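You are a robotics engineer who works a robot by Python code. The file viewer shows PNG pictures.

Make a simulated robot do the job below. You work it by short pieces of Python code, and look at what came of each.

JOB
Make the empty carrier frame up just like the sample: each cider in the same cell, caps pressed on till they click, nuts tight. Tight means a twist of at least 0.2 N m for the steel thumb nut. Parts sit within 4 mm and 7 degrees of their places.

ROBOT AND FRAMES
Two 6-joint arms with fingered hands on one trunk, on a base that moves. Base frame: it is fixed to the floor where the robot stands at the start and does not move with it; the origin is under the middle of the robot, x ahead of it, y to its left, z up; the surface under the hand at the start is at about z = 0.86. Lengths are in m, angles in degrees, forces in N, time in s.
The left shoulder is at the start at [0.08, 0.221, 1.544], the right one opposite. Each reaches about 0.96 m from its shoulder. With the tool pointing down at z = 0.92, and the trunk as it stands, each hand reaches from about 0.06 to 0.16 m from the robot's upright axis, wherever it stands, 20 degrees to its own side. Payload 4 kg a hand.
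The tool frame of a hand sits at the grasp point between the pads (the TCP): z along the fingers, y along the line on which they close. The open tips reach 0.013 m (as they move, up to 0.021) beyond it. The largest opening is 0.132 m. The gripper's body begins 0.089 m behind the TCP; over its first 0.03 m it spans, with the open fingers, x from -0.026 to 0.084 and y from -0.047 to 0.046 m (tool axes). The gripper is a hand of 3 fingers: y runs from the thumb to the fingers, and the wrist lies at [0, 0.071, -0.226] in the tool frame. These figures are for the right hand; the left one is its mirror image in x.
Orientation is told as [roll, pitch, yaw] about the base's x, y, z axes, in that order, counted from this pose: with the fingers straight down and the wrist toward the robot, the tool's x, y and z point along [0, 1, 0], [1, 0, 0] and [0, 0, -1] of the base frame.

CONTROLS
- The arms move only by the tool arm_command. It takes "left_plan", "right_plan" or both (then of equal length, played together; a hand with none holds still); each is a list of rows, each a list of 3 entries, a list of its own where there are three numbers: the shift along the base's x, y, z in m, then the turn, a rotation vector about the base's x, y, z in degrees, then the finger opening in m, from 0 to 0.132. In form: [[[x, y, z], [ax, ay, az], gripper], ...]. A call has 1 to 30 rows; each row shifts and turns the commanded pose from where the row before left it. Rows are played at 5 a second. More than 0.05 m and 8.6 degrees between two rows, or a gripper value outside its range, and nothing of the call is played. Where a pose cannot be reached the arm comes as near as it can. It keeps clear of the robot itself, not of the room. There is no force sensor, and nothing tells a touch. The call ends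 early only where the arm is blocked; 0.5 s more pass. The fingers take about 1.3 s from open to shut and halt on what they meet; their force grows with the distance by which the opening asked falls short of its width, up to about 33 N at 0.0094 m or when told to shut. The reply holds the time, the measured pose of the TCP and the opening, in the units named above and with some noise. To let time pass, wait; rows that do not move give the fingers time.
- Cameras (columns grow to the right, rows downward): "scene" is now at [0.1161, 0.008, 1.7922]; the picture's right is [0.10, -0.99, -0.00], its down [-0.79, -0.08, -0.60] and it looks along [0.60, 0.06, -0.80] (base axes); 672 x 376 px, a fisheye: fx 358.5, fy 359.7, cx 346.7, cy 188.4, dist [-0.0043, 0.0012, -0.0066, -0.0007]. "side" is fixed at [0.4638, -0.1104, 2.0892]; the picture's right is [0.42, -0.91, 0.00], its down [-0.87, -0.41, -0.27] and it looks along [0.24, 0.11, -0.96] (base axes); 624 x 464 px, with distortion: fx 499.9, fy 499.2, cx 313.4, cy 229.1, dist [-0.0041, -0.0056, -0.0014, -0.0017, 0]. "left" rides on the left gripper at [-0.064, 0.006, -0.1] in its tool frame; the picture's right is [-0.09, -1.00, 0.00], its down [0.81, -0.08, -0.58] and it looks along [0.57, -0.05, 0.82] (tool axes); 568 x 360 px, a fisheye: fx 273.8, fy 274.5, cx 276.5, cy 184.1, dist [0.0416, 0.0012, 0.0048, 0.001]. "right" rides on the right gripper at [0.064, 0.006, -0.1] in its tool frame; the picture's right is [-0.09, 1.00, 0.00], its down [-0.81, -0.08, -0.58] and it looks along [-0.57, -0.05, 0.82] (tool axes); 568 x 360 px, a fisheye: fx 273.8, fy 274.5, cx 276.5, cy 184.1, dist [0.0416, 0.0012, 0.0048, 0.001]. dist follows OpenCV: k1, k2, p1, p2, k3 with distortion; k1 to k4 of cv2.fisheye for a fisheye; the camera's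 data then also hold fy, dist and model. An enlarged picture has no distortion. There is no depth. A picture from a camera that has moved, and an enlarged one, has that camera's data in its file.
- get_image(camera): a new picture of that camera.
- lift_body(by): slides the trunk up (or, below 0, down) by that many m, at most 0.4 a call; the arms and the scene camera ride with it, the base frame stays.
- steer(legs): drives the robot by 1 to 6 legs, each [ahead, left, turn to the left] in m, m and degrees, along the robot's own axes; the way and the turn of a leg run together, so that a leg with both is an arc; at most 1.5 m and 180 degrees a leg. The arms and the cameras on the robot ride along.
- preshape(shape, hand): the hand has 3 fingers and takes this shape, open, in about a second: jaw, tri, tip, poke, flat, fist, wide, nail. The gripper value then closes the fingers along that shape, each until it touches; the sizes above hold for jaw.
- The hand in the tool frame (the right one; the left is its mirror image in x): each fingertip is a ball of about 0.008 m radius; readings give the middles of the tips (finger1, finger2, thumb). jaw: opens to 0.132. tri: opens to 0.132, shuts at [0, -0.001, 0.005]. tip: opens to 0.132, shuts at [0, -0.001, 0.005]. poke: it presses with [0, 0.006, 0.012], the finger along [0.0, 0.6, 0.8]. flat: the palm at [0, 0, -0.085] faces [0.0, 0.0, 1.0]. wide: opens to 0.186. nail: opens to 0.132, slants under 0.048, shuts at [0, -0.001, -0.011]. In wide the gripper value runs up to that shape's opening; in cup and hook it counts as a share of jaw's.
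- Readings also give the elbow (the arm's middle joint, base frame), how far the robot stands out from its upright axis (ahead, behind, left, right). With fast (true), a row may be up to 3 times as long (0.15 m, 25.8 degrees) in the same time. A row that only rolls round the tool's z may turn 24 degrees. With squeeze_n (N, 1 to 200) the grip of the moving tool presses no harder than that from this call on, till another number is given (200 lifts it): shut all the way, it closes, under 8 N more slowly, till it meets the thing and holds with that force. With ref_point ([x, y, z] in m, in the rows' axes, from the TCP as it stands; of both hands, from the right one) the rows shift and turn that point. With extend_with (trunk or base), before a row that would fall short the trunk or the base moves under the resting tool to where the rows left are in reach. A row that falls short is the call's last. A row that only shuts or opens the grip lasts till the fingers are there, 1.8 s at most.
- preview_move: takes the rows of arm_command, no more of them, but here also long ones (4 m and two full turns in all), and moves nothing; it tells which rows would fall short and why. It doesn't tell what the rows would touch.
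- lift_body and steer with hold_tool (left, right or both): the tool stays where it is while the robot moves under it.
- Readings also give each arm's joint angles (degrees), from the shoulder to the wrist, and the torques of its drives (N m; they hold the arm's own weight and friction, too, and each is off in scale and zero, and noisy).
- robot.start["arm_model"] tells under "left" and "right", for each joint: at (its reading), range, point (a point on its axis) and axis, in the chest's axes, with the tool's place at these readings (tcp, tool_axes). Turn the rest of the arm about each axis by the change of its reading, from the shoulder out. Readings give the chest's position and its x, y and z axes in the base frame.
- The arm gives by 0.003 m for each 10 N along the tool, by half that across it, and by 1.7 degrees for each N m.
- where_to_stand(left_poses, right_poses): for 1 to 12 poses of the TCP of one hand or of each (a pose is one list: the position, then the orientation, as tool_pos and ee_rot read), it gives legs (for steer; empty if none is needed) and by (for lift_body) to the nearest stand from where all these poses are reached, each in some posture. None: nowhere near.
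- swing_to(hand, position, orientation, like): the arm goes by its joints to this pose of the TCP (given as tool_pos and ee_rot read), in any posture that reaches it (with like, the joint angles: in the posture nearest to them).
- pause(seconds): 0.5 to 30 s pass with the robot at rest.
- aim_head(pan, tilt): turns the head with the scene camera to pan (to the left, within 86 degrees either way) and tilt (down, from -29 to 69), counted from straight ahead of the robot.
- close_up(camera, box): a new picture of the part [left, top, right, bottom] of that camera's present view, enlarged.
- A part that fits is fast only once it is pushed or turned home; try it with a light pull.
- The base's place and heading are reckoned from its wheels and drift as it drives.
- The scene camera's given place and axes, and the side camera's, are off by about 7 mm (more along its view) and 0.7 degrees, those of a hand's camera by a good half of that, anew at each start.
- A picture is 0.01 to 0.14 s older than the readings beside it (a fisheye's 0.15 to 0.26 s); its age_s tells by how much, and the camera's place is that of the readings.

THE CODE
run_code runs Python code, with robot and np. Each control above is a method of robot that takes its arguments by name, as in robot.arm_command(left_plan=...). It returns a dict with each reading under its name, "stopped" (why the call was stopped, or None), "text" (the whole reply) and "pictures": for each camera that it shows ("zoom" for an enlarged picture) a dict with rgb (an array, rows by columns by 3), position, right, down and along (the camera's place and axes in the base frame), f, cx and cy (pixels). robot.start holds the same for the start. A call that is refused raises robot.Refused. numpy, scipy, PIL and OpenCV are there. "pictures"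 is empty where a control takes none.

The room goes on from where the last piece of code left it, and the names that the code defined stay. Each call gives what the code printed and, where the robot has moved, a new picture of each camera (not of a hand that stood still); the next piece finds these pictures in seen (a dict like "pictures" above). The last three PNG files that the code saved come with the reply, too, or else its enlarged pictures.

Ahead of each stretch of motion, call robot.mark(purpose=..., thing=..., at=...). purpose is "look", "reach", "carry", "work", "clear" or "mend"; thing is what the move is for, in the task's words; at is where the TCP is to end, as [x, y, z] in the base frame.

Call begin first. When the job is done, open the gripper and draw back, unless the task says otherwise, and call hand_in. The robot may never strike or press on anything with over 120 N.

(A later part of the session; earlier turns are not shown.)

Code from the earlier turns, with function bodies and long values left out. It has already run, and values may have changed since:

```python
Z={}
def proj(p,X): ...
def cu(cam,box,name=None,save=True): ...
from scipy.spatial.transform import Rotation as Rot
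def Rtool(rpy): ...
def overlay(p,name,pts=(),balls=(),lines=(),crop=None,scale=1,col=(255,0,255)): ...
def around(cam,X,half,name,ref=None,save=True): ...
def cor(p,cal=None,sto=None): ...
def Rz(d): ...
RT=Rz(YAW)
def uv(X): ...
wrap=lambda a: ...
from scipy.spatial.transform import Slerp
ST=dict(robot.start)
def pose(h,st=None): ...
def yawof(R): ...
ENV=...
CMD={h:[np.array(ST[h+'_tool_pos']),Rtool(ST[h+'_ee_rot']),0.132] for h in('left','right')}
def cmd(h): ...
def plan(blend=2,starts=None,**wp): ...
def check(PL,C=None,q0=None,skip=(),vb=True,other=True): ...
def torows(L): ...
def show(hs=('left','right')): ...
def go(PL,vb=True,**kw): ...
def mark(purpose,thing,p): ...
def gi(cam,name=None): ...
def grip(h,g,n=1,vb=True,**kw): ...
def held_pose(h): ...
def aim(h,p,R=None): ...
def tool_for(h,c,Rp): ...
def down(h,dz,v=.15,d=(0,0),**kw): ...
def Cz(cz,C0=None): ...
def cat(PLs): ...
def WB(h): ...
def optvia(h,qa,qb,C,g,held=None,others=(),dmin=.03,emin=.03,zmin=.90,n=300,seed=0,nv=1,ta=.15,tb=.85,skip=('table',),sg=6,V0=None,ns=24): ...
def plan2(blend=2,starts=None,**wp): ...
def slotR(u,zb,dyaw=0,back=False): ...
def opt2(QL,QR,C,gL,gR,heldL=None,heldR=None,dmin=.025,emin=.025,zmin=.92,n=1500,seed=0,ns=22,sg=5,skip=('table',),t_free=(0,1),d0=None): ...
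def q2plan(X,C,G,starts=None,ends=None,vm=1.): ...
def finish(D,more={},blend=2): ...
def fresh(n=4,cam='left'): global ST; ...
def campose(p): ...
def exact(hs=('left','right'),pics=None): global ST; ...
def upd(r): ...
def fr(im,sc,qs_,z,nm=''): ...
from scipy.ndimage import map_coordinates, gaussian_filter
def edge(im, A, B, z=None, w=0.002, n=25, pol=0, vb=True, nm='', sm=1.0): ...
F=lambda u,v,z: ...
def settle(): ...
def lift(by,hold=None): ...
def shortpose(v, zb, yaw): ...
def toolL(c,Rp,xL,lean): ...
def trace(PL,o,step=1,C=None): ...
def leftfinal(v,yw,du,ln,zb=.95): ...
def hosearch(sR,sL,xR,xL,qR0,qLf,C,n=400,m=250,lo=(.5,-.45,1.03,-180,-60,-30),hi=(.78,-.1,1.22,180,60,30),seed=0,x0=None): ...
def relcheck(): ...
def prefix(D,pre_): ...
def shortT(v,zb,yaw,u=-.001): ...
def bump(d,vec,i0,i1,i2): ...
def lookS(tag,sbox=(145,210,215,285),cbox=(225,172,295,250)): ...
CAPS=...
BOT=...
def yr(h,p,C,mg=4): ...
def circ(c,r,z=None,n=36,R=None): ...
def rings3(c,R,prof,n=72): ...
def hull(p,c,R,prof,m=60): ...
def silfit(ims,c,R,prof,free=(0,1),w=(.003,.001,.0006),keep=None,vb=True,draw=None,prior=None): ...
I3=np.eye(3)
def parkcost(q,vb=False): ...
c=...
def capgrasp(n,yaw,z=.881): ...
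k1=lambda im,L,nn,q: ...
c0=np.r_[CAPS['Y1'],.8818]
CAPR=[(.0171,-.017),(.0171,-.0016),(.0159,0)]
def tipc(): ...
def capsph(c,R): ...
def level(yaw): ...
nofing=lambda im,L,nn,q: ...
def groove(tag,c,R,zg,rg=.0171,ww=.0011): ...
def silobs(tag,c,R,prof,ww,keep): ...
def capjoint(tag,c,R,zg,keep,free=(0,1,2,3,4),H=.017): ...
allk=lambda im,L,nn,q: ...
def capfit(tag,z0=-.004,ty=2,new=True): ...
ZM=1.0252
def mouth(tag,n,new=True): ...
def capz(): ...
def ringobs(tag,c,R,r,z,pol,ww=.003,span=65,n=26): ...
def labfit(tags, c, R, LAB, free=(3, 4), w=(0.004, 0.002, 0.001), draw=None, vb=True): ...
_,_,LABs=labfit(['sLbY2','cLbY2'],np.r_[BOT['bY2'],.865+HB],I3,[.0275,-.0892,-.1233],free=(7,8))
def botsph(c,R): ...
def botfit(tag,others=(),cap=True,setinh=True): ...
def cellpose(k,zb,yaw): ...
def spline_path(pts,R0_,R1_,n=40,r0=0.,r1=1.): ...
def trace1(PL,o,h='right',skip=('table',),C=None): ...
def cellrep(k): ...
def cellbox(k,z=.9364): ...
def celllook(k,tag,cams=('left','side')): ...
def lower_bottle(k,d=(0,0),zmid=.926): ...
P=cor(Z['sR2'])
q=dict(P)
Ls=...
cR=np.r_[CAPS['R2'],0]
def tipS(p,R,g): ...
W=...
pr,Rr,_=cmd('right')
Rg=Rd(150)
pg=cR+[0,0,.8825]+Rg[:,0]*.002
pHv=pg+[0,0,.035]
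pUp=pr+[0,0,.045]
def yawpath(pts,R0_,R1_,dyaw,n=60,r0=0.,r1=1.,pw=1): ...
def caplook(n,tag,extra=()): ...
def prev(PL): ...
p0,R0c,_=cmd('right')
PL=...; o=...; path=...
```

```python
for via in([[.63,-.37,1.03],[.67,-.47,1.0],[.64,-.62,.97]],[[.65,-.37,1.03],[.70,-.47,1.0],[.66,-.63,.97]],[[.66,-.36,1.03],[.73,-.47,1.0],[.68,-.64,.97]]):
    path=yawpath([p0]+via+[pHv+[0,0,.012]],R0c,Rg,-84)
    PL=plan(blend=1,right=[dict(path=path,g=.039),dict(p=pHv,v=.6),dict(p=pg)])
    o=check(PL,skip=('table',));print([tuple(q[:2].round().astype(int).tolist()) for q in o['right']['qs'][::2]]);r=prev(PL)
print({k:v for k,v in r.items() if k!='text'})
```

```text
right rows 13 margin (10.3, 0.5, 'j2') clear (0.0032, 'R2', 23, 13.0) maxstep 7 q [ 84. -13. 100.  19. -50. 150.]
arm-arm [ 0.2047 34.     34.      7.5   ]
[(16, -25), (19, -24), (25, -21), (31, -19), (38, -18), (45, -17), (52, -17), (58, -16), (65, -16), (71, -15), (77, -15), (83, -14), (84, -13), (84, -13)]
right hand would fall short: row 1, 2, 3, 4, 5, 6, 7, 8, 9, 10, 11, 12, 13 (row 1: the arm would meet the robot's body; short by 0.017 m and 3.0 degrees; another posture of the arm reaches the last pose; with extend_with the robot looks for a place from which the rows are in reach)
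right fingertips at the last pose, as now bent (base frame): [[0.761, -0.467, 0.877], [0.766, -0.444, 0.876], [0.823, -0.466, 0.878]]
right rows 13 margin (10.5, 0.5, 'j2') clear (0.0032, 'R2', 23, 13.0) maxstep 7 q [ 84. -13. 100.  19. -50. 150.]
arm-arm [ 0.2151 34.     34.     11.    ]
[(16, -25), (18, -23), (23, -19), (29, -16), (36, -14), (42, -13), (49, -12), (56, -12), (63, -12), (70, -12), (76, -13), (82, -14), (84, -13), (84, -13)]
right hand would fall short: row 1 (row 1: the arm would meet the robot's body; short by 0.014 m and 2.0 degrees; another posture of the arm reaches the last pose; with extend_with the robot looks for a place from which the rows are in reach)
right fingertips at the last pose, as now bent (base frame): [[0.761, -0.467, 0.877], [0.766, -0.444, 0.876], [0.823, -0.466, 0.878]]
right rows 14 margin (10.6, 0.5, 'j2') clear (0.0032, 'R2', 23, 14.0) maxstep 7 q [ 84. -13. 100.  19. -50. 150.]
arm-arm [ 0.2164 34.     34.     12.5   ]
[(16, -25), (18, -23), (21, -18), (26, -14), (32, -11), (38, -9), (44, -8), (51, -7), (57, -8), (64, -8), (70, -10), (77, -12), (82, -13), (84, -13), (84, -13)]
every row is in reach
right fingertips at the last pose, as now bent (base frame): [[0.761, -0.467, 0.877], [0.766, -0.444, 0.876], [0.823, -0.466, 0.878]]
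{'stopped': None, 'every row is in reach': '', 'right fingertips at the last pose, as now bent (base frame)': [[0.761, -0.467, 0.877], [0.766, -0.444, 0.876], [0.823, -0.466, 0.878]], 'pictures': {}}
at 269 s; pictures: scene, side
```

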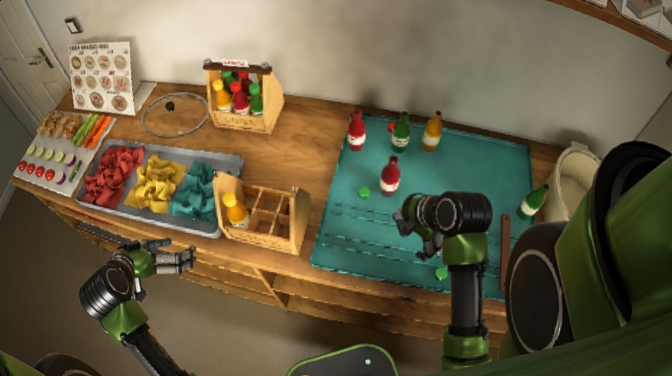

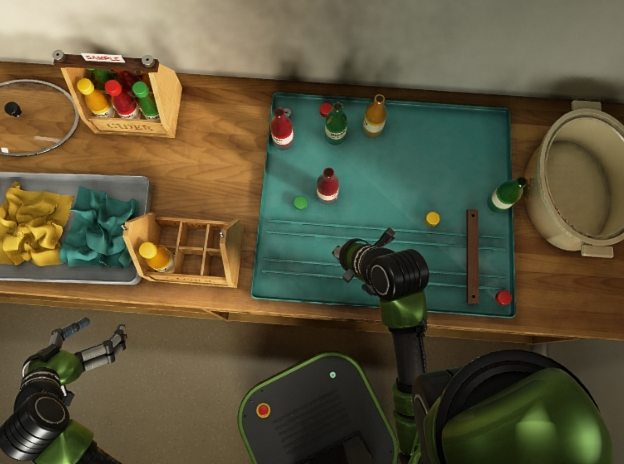

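```python
_go0=go
def pv(PL):
    RR={h:torows(L)[0] for h,L in PL.items()};N=len(next(iter(RR.values())))
    if N>30:
        k=int(np.ceil(N/30));idx=sorted(set(list(range(0,N+1,k))+[N]));RR={h:torows([L[i] for i in idx])[0] for h,L in PL.items()}
    r=robot.preview_move(**{h+'_plan':x for h,x in RR.items()});ok='every row is in reach' in r
    if not ok: print('PREVIEW:',r['text'][:600])
    return ok
def go(PL,vb=True,prev_=True,**kw):
    if prev_ and len(next(iter(PL.values())))>5 and not pv(PL): raise RuntimeError('preview says no')
    RR={h:torows(L) for h,L in PL.items()};N=len(next(iter(RR.values()))[0]);nc=int(np.ceil(N/30));cuts=np.linspace(0,N,nc+1).round().astype(int)
    for a,b in zip(cuts[:-1],cuts[1:]):
        r=upd(robot.arm_command(**{h+'_plan':x[0][a:b] for h,x in RR.items()},**kw))
        for h,x in RR.items(): CMD[h]=list(x[1][b])
        bad=r['stopped'] or 'short' in r['text'] or any(np.linalg.norm(pose(h)[0]-cmd(h)[0])>.025 for h in RR)
        if bad:
            print('STOPPED:',r['stopped']);print(r['text'][:500],'...',r['text'][-500:])
            for h in RR: CMD[h][:2]=[np.array(ST[h+'_tool_pos']),Rtool(ST[h+'_ee_rot'])]
            show(PL.keys());raise RuntimeError('stopped')
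    if vb: show(PL.keys())
    return r
path=yawpath([p0]+via+[pHv+[0,0,.012]],R0c,Rg,-84)
PL=plan(blend=1,right=[dict(path=path,g=.039),dict(p=pHv,v=.6)])
mark('reach','red cap',pg)
go(PL);settle();show(['right'])
c=caplook('R2','rR2')
def cornerlook(tag,c,pT,Rt,g):
    cu('right',[195,55,375,235],tag,False);P=cor(Z[tag]);q=dict(P);q['rgb']=np.clip((P['rgb']/255.)**.6*330,0,255).astype('uint8')
    c=c*[1,1,0];W=tipS(pT,Rt,g)
    Ls=[[RT@(c+[a,b,.8727]) for a,b in((.02,.05),(.02,-.0065),(.025,-.0065),(.025,.05))],[RT@(c+[a,-.0245,.8765]) for a in(-.035,.07)],[RT@(c+[-.044,b,.8765]) for b in(-.02,.06)]]
    overlay(q,'o2',lines=Ls+[circ(c,.0171,.865)],balls=[(RT@w[:3],w[3]) for w in W if w[3]<.0081],scale=1.8,col=(255,255,0))
cornerlook('rR2w',c,pg+c*[1,1,0]-cR,Rg,.039)
```

```text
right p [ 0.5856 -0.7068  0.9162] yaw 150.2 z [-0.006  0.002 -1.   ] err mm [-0.2  1.5 -1.3] deg [0.1 0.3 0.2] g 0.0392 q [ 83.8 -13.7 105.6  17.8 -55.9 151.5]
right p [ 0.5854 -0.7066  0.9163] yaw 150.2 z [-0.007  0.    -1.   ] err mm [-0.4  1.7 -1.2] deg [0.  0.4 0.2] g 0.0392 q [ 83.8 -13.7 105.7  17.6 -55.8 151.5]
['rR2'] c [ 0.589  -0.707   0.8818] axis [0. 0. 1.] r 0.0171 med res mm 0.09 inl 48 / 51
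cap moved by [ 2.2 -0.4  0. ]
at 272 s; pictures: scene, right, side, o1.png, o2.png
```

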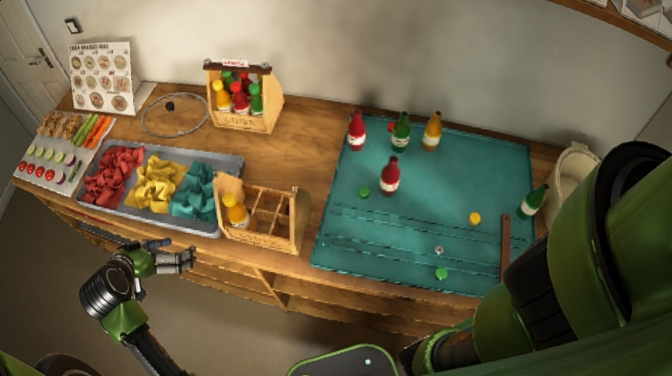

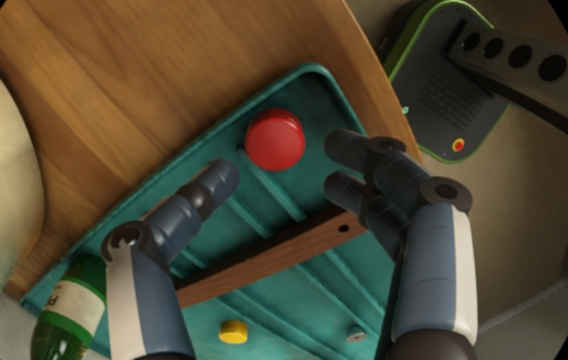

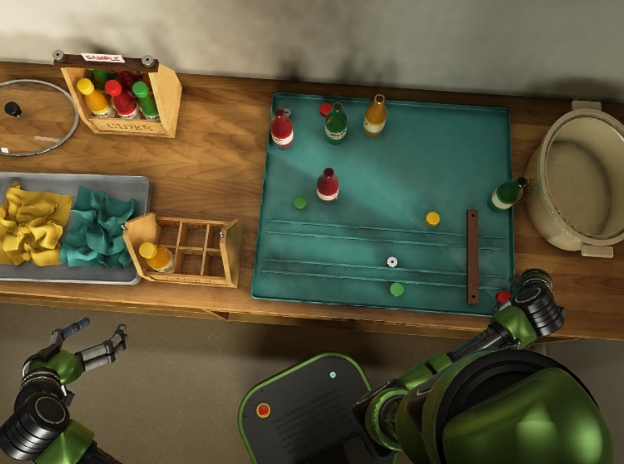

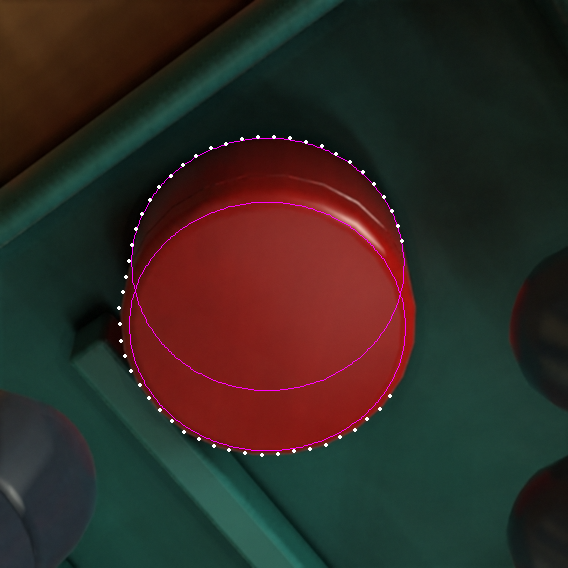

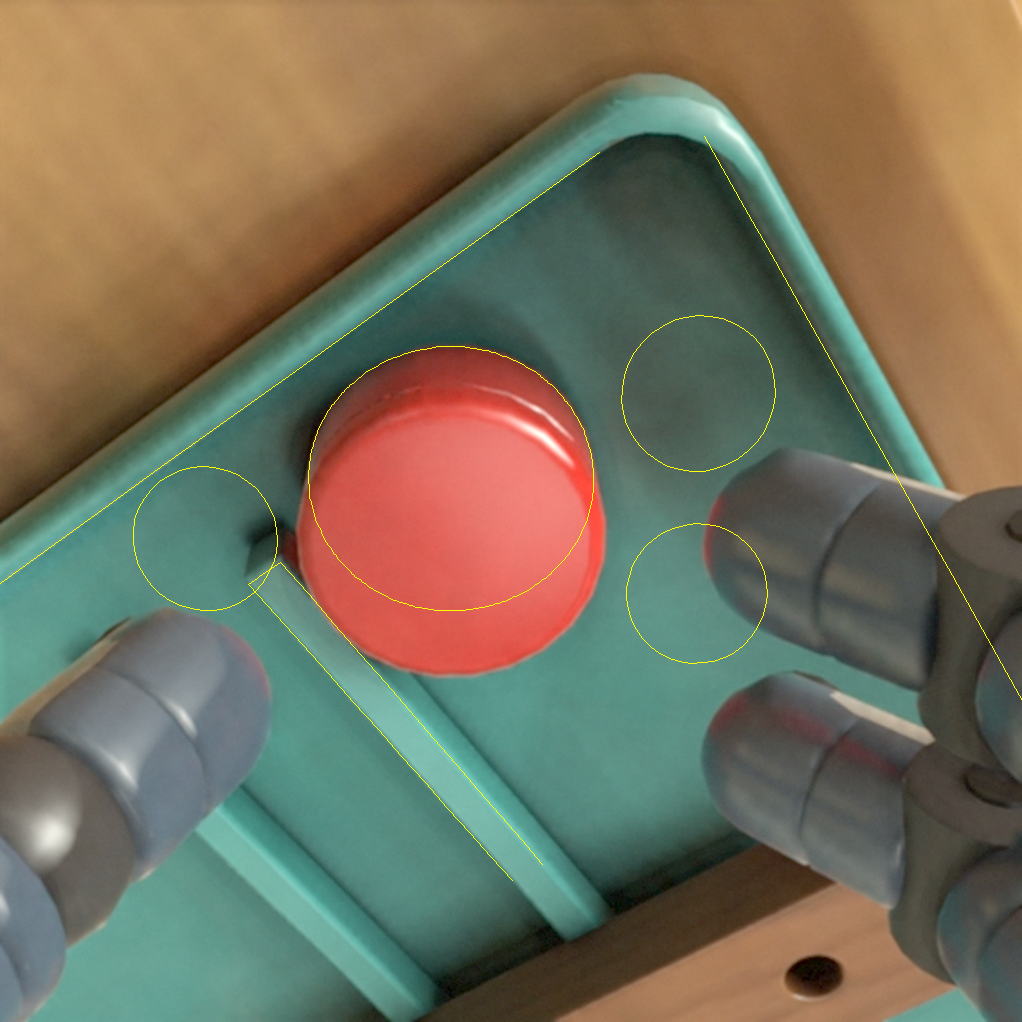

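```python
CAPS['R2']=tuple(c[:2]);pg2=pg+c*[1,1,0]-cR
a=aim('right',pg2,Rg);a['p'][2]=pg2[2]+.001
go(plan(blend=1,right=[dict(p=a['p']+[0,0,.02],R=a['R'],v=.35),dict(p=a['p'],v=.22)]))
d=pose('right')[0]-pg2;print('off',d,'tips',ST['right_fingertips'])
if d[2]<.002:
    grip('right',0,squeeze_n=33);settle();capfit('rH7');capz()
```

```text
right p [ 0.5877 -0.7091  0.8831] yaw 149.8 z [ 0.002  0.002 -1.   ] err mm [-0.6  1.3 -0.4] deg [0.1 0.2 0.1] g 0.0391 q [ 83.8 -12.7  99.2  19.1 -50.4 149.8]
off [-0.0003 -0.0004  0.0006] tips [[0.0118, 0.0279, 0.0048], [-0.0121, 0.0276, 0.0054], [0.0007, -0.0287, 0.0036]]
right p [ 0.5878 -0.7088  0.8825] yaw 149.6 z [ 0.001  0.002 -1.   ] err mm [-0.5  1.7 -1. ] deg [ 0.1  0.3 -0.1] g 0.0262 q [ 83.8 -12.7  99.1  19.1 -50.3 149.8]
  tips [[0.0115, 0.0184, 0.0044], [-0.0119, 0.0218, 0.0056], [0.0001, -0.0208, 0.0028]]
rH7 c [ 0.5868 -0.7057  0.8838] axis [-0.004  0.071  0.997] zg -0.0051 n 47 23 med 0.103
tips centre [-0.0029  0.0013] r 0.0223 tx -0.051 | top in tool [-0.0021  0.0023 -0.0013] axis [-0.061  0.039 -0.997] mid [-0.0015  0.0019  0.0077]
   cap top [ 0.5868 -0.7057  0.8838] axis [-0.004  0.071  0.997] hand err mm [-0.6  1.8 -1. ] g 0.0262 torques [-0.4  5.4 -1.8  6.9  0.1  0.6 -0.2]
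at 275 s; pictures: scene, right, side, o1.png
```

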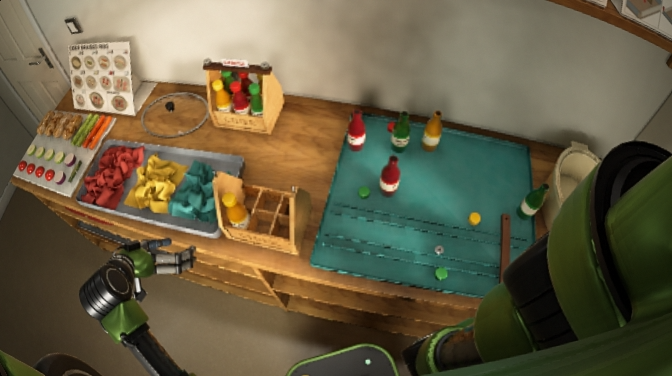

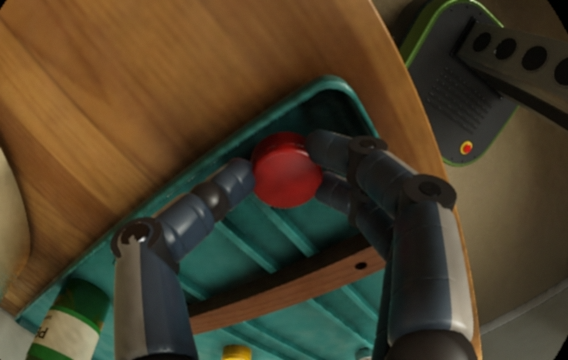

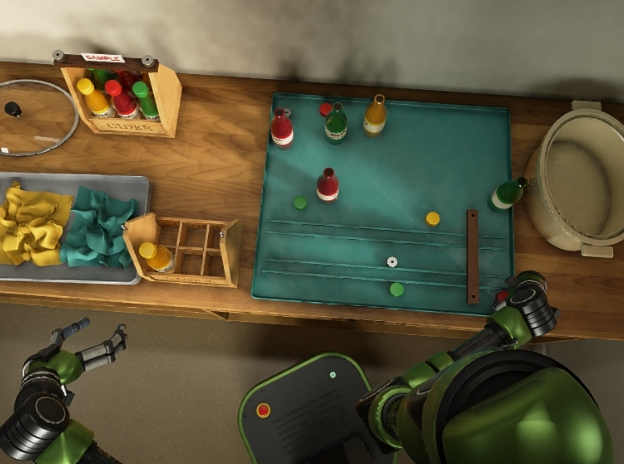

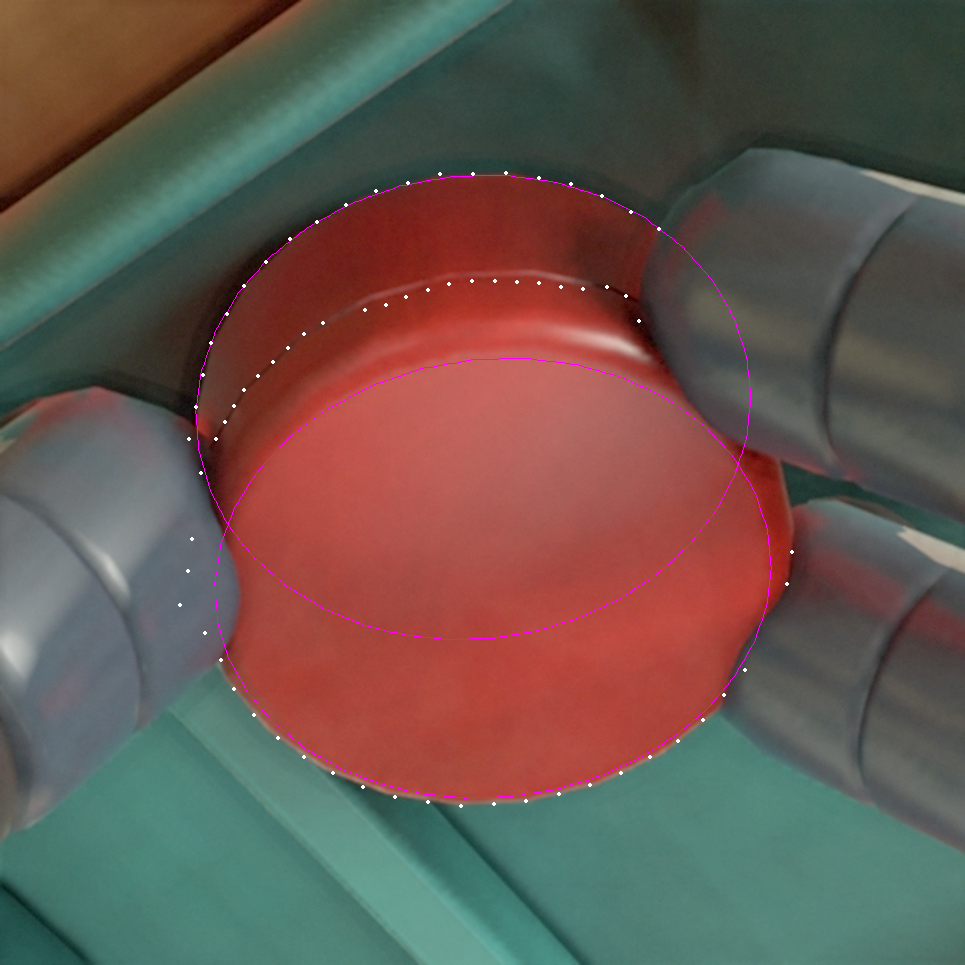

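```python
def groove(tag,c,R,zg,rg=.0171,ww=.0011):
    p=cor(Z[tag]);G=gaussian_filter(np.log(p['rgb'].astype(float).sum(2)+10),1.2);o=uv(p['position']);d=R.T@(o-c);a0=np.arctan2(d[1],d[0])
    k=p['f']/np.linalg.norm(o-c);out=[]
    pt=lambda a:np.array([rg*np.cos(a),rg*np.sin(a),zg])
    for a in a0+np.radians(np.linspace(-58,58,30)):
        s=np.linspace(-ww,ww,61)*k;pr=0;pb=0
        q0=proj(p,RT@(c+R@pt(a)))[0];t=proj(p,RT@(c+R@pt(a+.01)))[0]-q0;t/=np.linalg.norm(t);nn=np.array([t[1],-t[0]])
        for dt in(-4,-2,0,2,4):
            Q=q0+t*dt+np.outer(s,nn);f=lambda o_:map_coordinates(G,[Q[:,1]+o_*nn[1],Q[:,0]+o_*nn[0]],order=1)
            pr=pr+np.minimum(f(3),f(-3))-f(0);pb=pb+f(0)-np.maximum(f(3),f(-3))
        pr=np.maximum(pr,pb);i=pr.argmax()
        if pr[i]/5>.012: out.append((pt(a),q0+nn*s[i],nn))
    return out
_,_,ZG,_=capjoint('rY1',c0,I3,-.0051,allk,free=(0,1,2,6));print(capjoint('rR2',c,I3,-.0051,lambda im,L,nn,q:~((nn[:,0]>.8)&(nn[:,1]>-.2)),free=(0,1,2,6))[2])
capfit('rH7',new=False)
def caphover(n,yaw): return tool_for('right',np.r_[BOT[n],ZM+.045+.017],level(yaw))
pr,Rr,g=cmd('right');pH,RH=caphover('bR1',238);ENV.pop('R2',None)
PL=plan(blend=2,right=[dict(p=pr+[0,0,.022],v=.5),dict(path=yawpath([pr+[0,0,.022],[.66,-.63,.965],[.75,-.46,1.05],[.80,-.32,1.085],pH],Rr,RH,88))])
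o=check(PL,skip=('table',));print(pv(PL))
```

```text
rY1 c [ 0.572  -0.1887  0.8815] axis [0. 0. 1.] zg -0.0051 n 60 17 med 0.041
rR2 c [ 0.5887 -0.7073  0.8828] axis [0. 0. 1.] zg -0.0046 n 51 25 med 0.059
-0.004632574196197812
rH7 c [ 0.5866 -0.7057  0.8837] axis [-0.034  0.057  0.998] zg -0.0051 n 45 24 med 0.051
tips centre [-0.0029  0.0013] r 0.0223 tx -0.051 | top in tool [-0.0019  0.0025 -0.0011] axis [-0.034  0.059 -0.998] mid [-0.0016  0.002   0.0078]
right rows 16 margin (19.7, 8.5, 'j5') clear (0.0347, 'handle', 39, 3.0) maxstep 6 q [ 15.  17. 100.  25. -89. 144.]
arm-arm [ 0.2164 34.     42.      3.    ]
True
at 275 s; pictures: scene, side, o1.png
```

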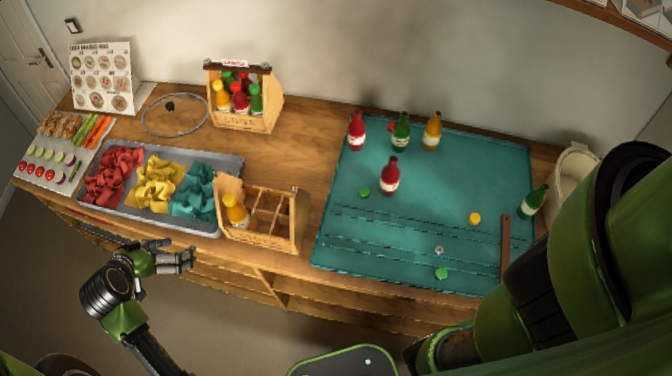

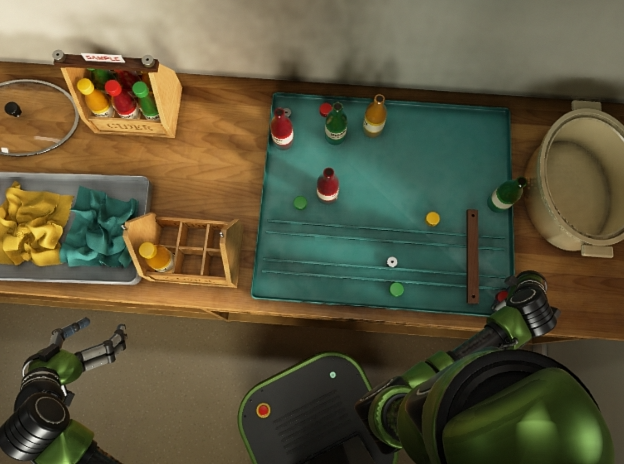

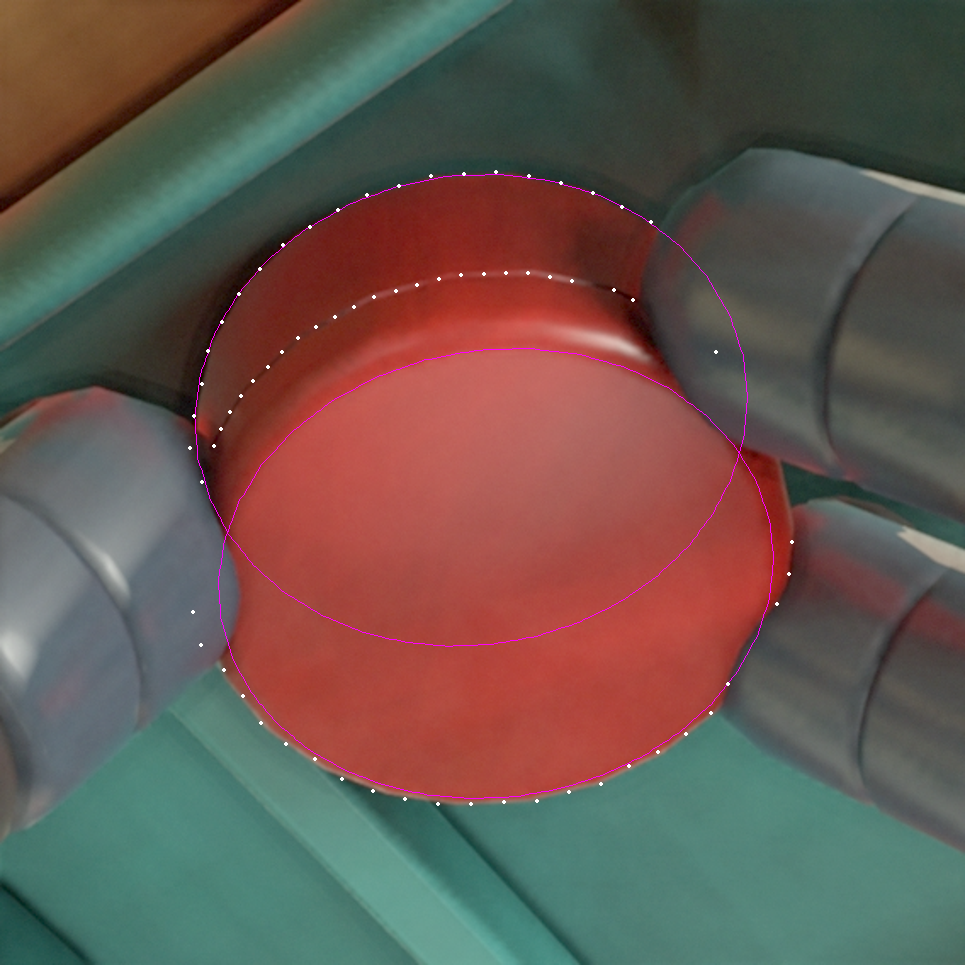

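```python
ZG=-.0049
mark('carry','red cap',pH-[0,0,.057])
go(PL,prev_=False);settle()
capfit('rH8');m=mouth('rM2','bR1')
```

```text
right p [ 0.8219 -0.2613  1.0852] yaw -122.1 z [-0.061 -0.034 -0.998] err mm [-1.  -1.9 -0.6] deg [-0.1  0.  -0.1] g 0.0262 q [ 15.   16.5 100.6  24.8 -89.4 144.5]
rH8 c [ 0.8189 -0.2617  1.0855] axis [ 0.011 -0.002  1.   ] zg -0.0049 n 50 24 med 0.070
tips centre [-0.0019  0.001 ] r 0.0219 tx -0.025 | top in tool [-0.0022  0.0023 -0.0001] axis [-0.022  0.056 -0.998] mid [-0.002   0.0018  0.0089]
['rM2'] c [ 0.8202 -0.262   1.0252] axis [0. 0. 1.] r 0.0088 med res mm 0.05 inl 42 / 42
mouth [ 0.8202 -0.262   1.0252] vs stored mm [ 0.1 -1.5  0. ] | cap bottom - mouth mm [-1.5  0.3 43.3] cap axis [ 0.011 -0.002  1.   ]
at 280 s; pictures: scene, right, side, o1.png, o2.png
```

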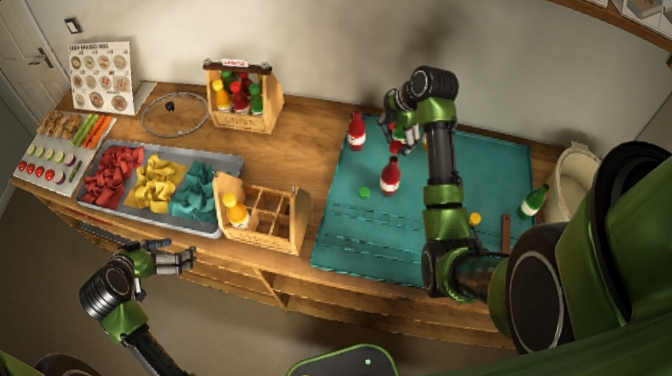

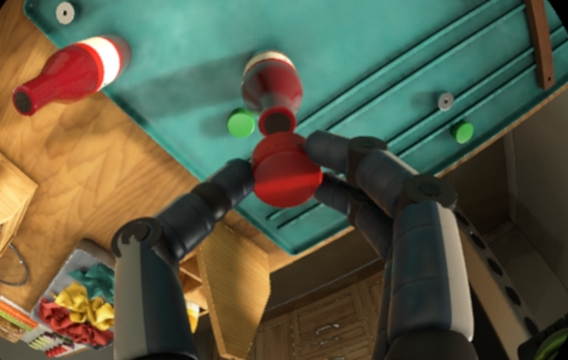

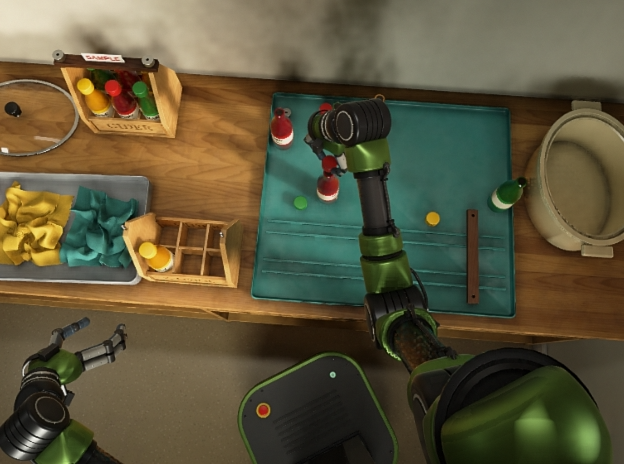

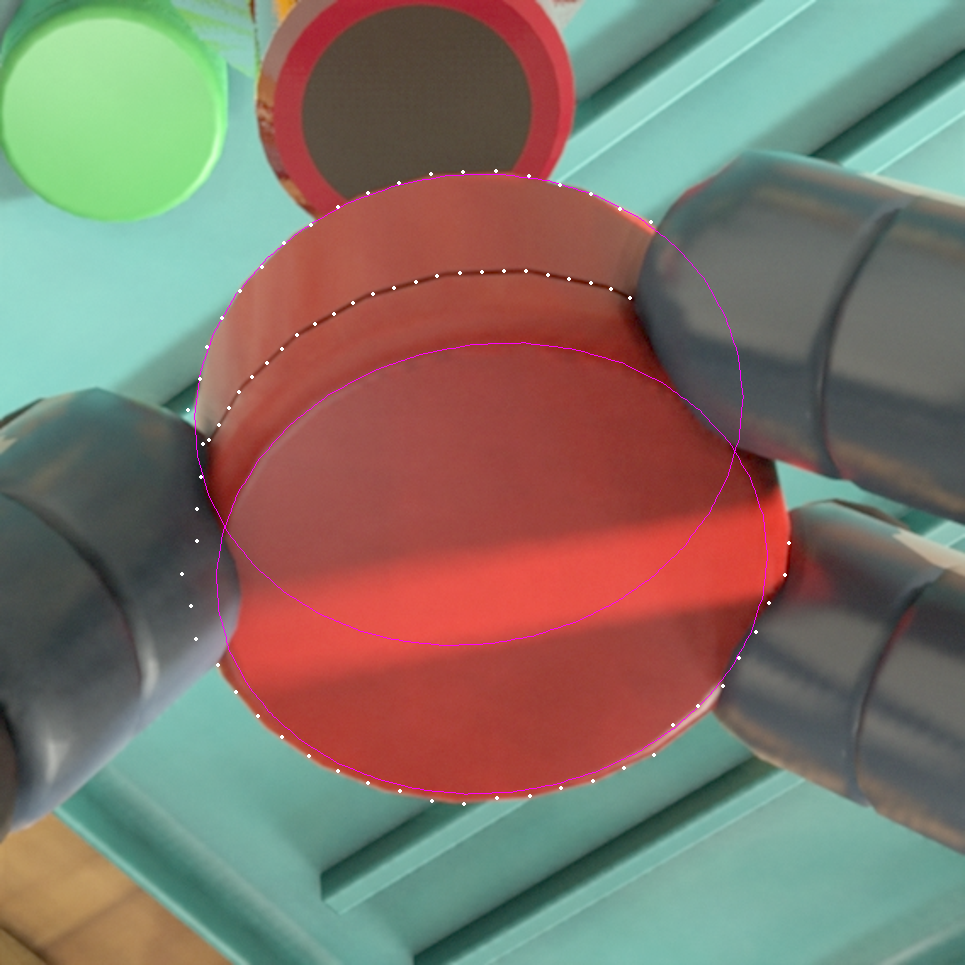

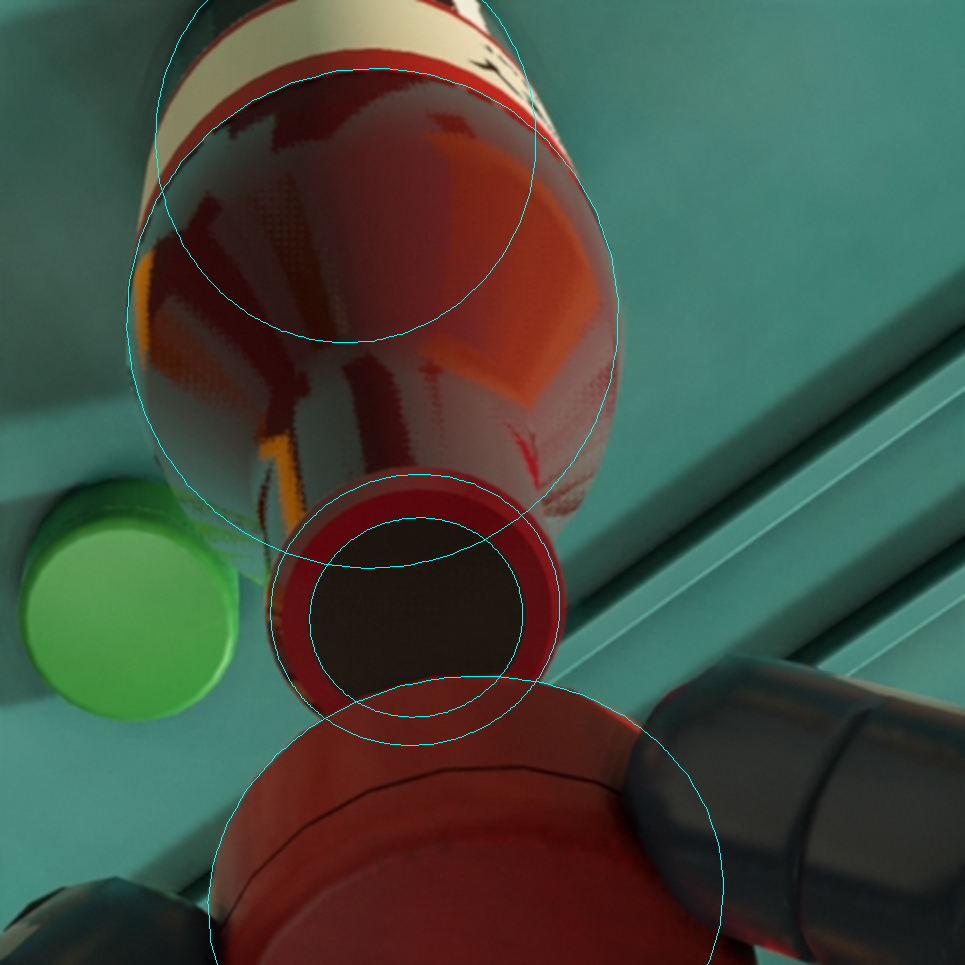

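```python
def press(m,d=None,F=.010,name='cap'):
    c,R=held_pose('right');b=c-R[:,2]*.017;d=(m-b)[:2]*.6 if d is None else np.array(d);p0=cmd('right')[0];dz=c[2]-1.029
    mark('work',name,pose('right')[0]-[0,0,dz])
    go(plan(blend=1,right=[dict(p=p0+[*d,-(dz-.018)],v=.45),dict(p=p0+[*d,-(dz-.002)],v=.15)]),vb=False,prev_=False);capz()
    c,R=held_pose('right')
    if c[2]>1.0345 or np.linalg.norm(c[:2]-m[:2])>.004: print('not entering');return False
    down('right',.002+F+(pose('right')[0]-cmd('right')[0])[2]*-0,v=.1,vb=False,prev_=False);capz();return True
if press(m,name='red cap'):
    settle();capfit('rH9');capz()
```

```text
cap top [ 0.821  -0.2608  1.0303] axis [0.013 0.    1.   ] hand err mm [ 0.2 -0.5 -1.4] g 0.0261 torques [-0.2 13.8 -0.8  6.8  0.4  0.8 -0.2]
   cap top [ 0.8215 -0.2603  1.0271] axis [ 0.003 -0.002  1.   ] hand err mm [0.7 0.  7.4] g 0.0267 torques [-0.9  6.8 -1.5  1.2  0.   0.4 -0.2]
rH9 c [ 0.8216 -0.2584  1.0288] axis [0.008 0.007 1.   ] zg -0.0049 n 48 22 med 0.062
tips centre [-0.0012  0.0012] r 0.0221 tx -0.056 | top in tool [-0.0026  0.0017 -0.0034] axis [-0.024  0.048 -0.999] mid [-0.0024  0.0013  0.0056]
   cap top [ 0.8216 -0.2584  1.0288] axis [0.008 0.007 1.   ] hand err mm [0.7 1.2 5.9] g 0.027 torques [-0.6  7.9 -0.9  1.9  0.2  0.4 -0.1]
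at 283 s; pictures: scene, right, side, o1.png
```

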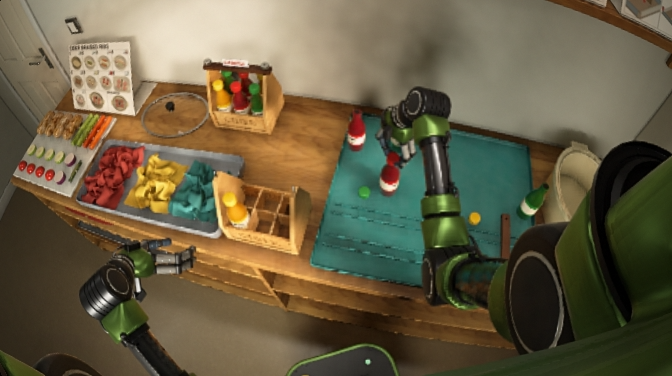

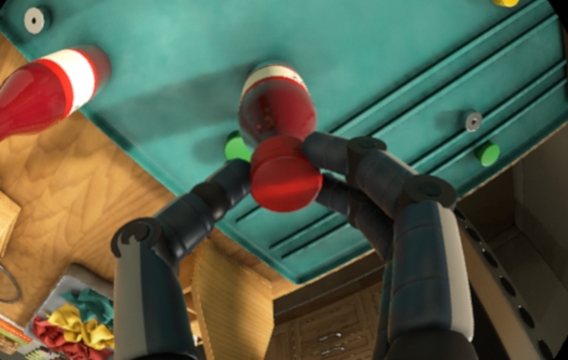

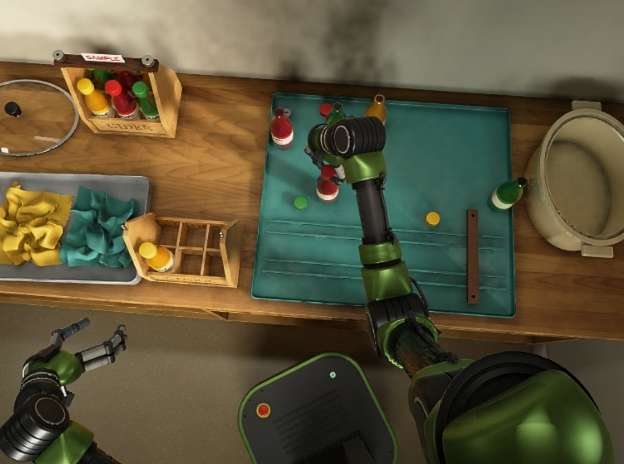

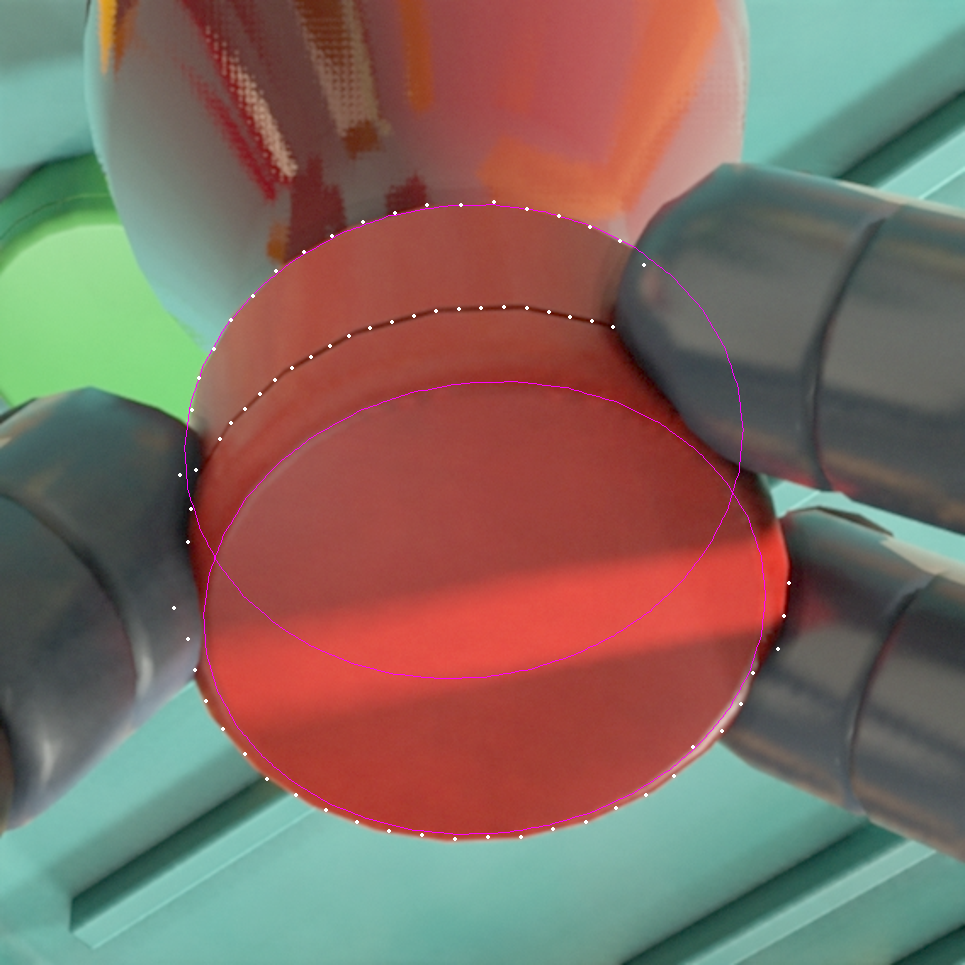

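```python
def pulltest(tag,n):
    e=(pose('right')[0]-cmd('right')[0])[2];down('right',-(e+.013),v=.15,vb=False,prev_=False);settle();capz()
    botfit(tag,('scene',));c,R=held_pose('right')
    # is the bottle in the air?  fit the label's height, with the foot free to stay on the tray
    around('scene',RT@np.r_[BOT[n],.93],22,'c'+tag+'h',save=False);labfit(['c'+tag+'h','r'+tag],c,R,LABs,free=(0,1,2))
pulltest('B3','bR1')
```

```text
cap top [ 0.8229 -0.2585  1.0391] axis [0.014 0.007 1.   ] hand err mm [ 1.9  1.1 -2.7] g 0.0265 torques [-0.1 16.3 -1.8  9.2  0.3  0.7 -0.2]
rB3c c [ 0.8236 -0.2583  1.0376] axis [-0.001 -0.006  1.   ] zg -0.0049 n 45 24 med 0.057
tips centre [-0.0005  0.0012] r 0.0217 tx -0.045 | top in tool [-0.002   0.0012 -0.0019] axis [-0.03   0.067 -0.997] mid [-0.0018  0.0006  0.0071]
['rB3'] top [ 0.8236 -0.2583  1.0376] axis [-0.0091 -0.0069  0.9999] bottom [ 0.8251 -0.2572  0.8731] LAB [ 0.0275 -0.0882 -0.1219] n [52] med 0.13
['scB3'] top [ 0.8229 -0.2588  1.0376] axis [-0.0091 -0.0069  0.9999] bottom [ 0.8244 -0.2577  0.8731] LAB [ 0.0275 -0.0895 -0.1241] n [52] med 0.09
in tool [-0.002   0.0012 -0.0019] [-0.0367  0.0724 -0.9967]
['cB3h', 'rB3'] top [ 0.8231 -0.2585  1.0373] axis [-0.0091 -0.0069  0.9999] bottom [ 0.8246 -0.2573  0.8728] LAB [ 0.0275 -0.0895 -0.1241] n [52, 52] med 0.18
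at 285 s; pictures: scene, right, side, o1.png, o2.png
```

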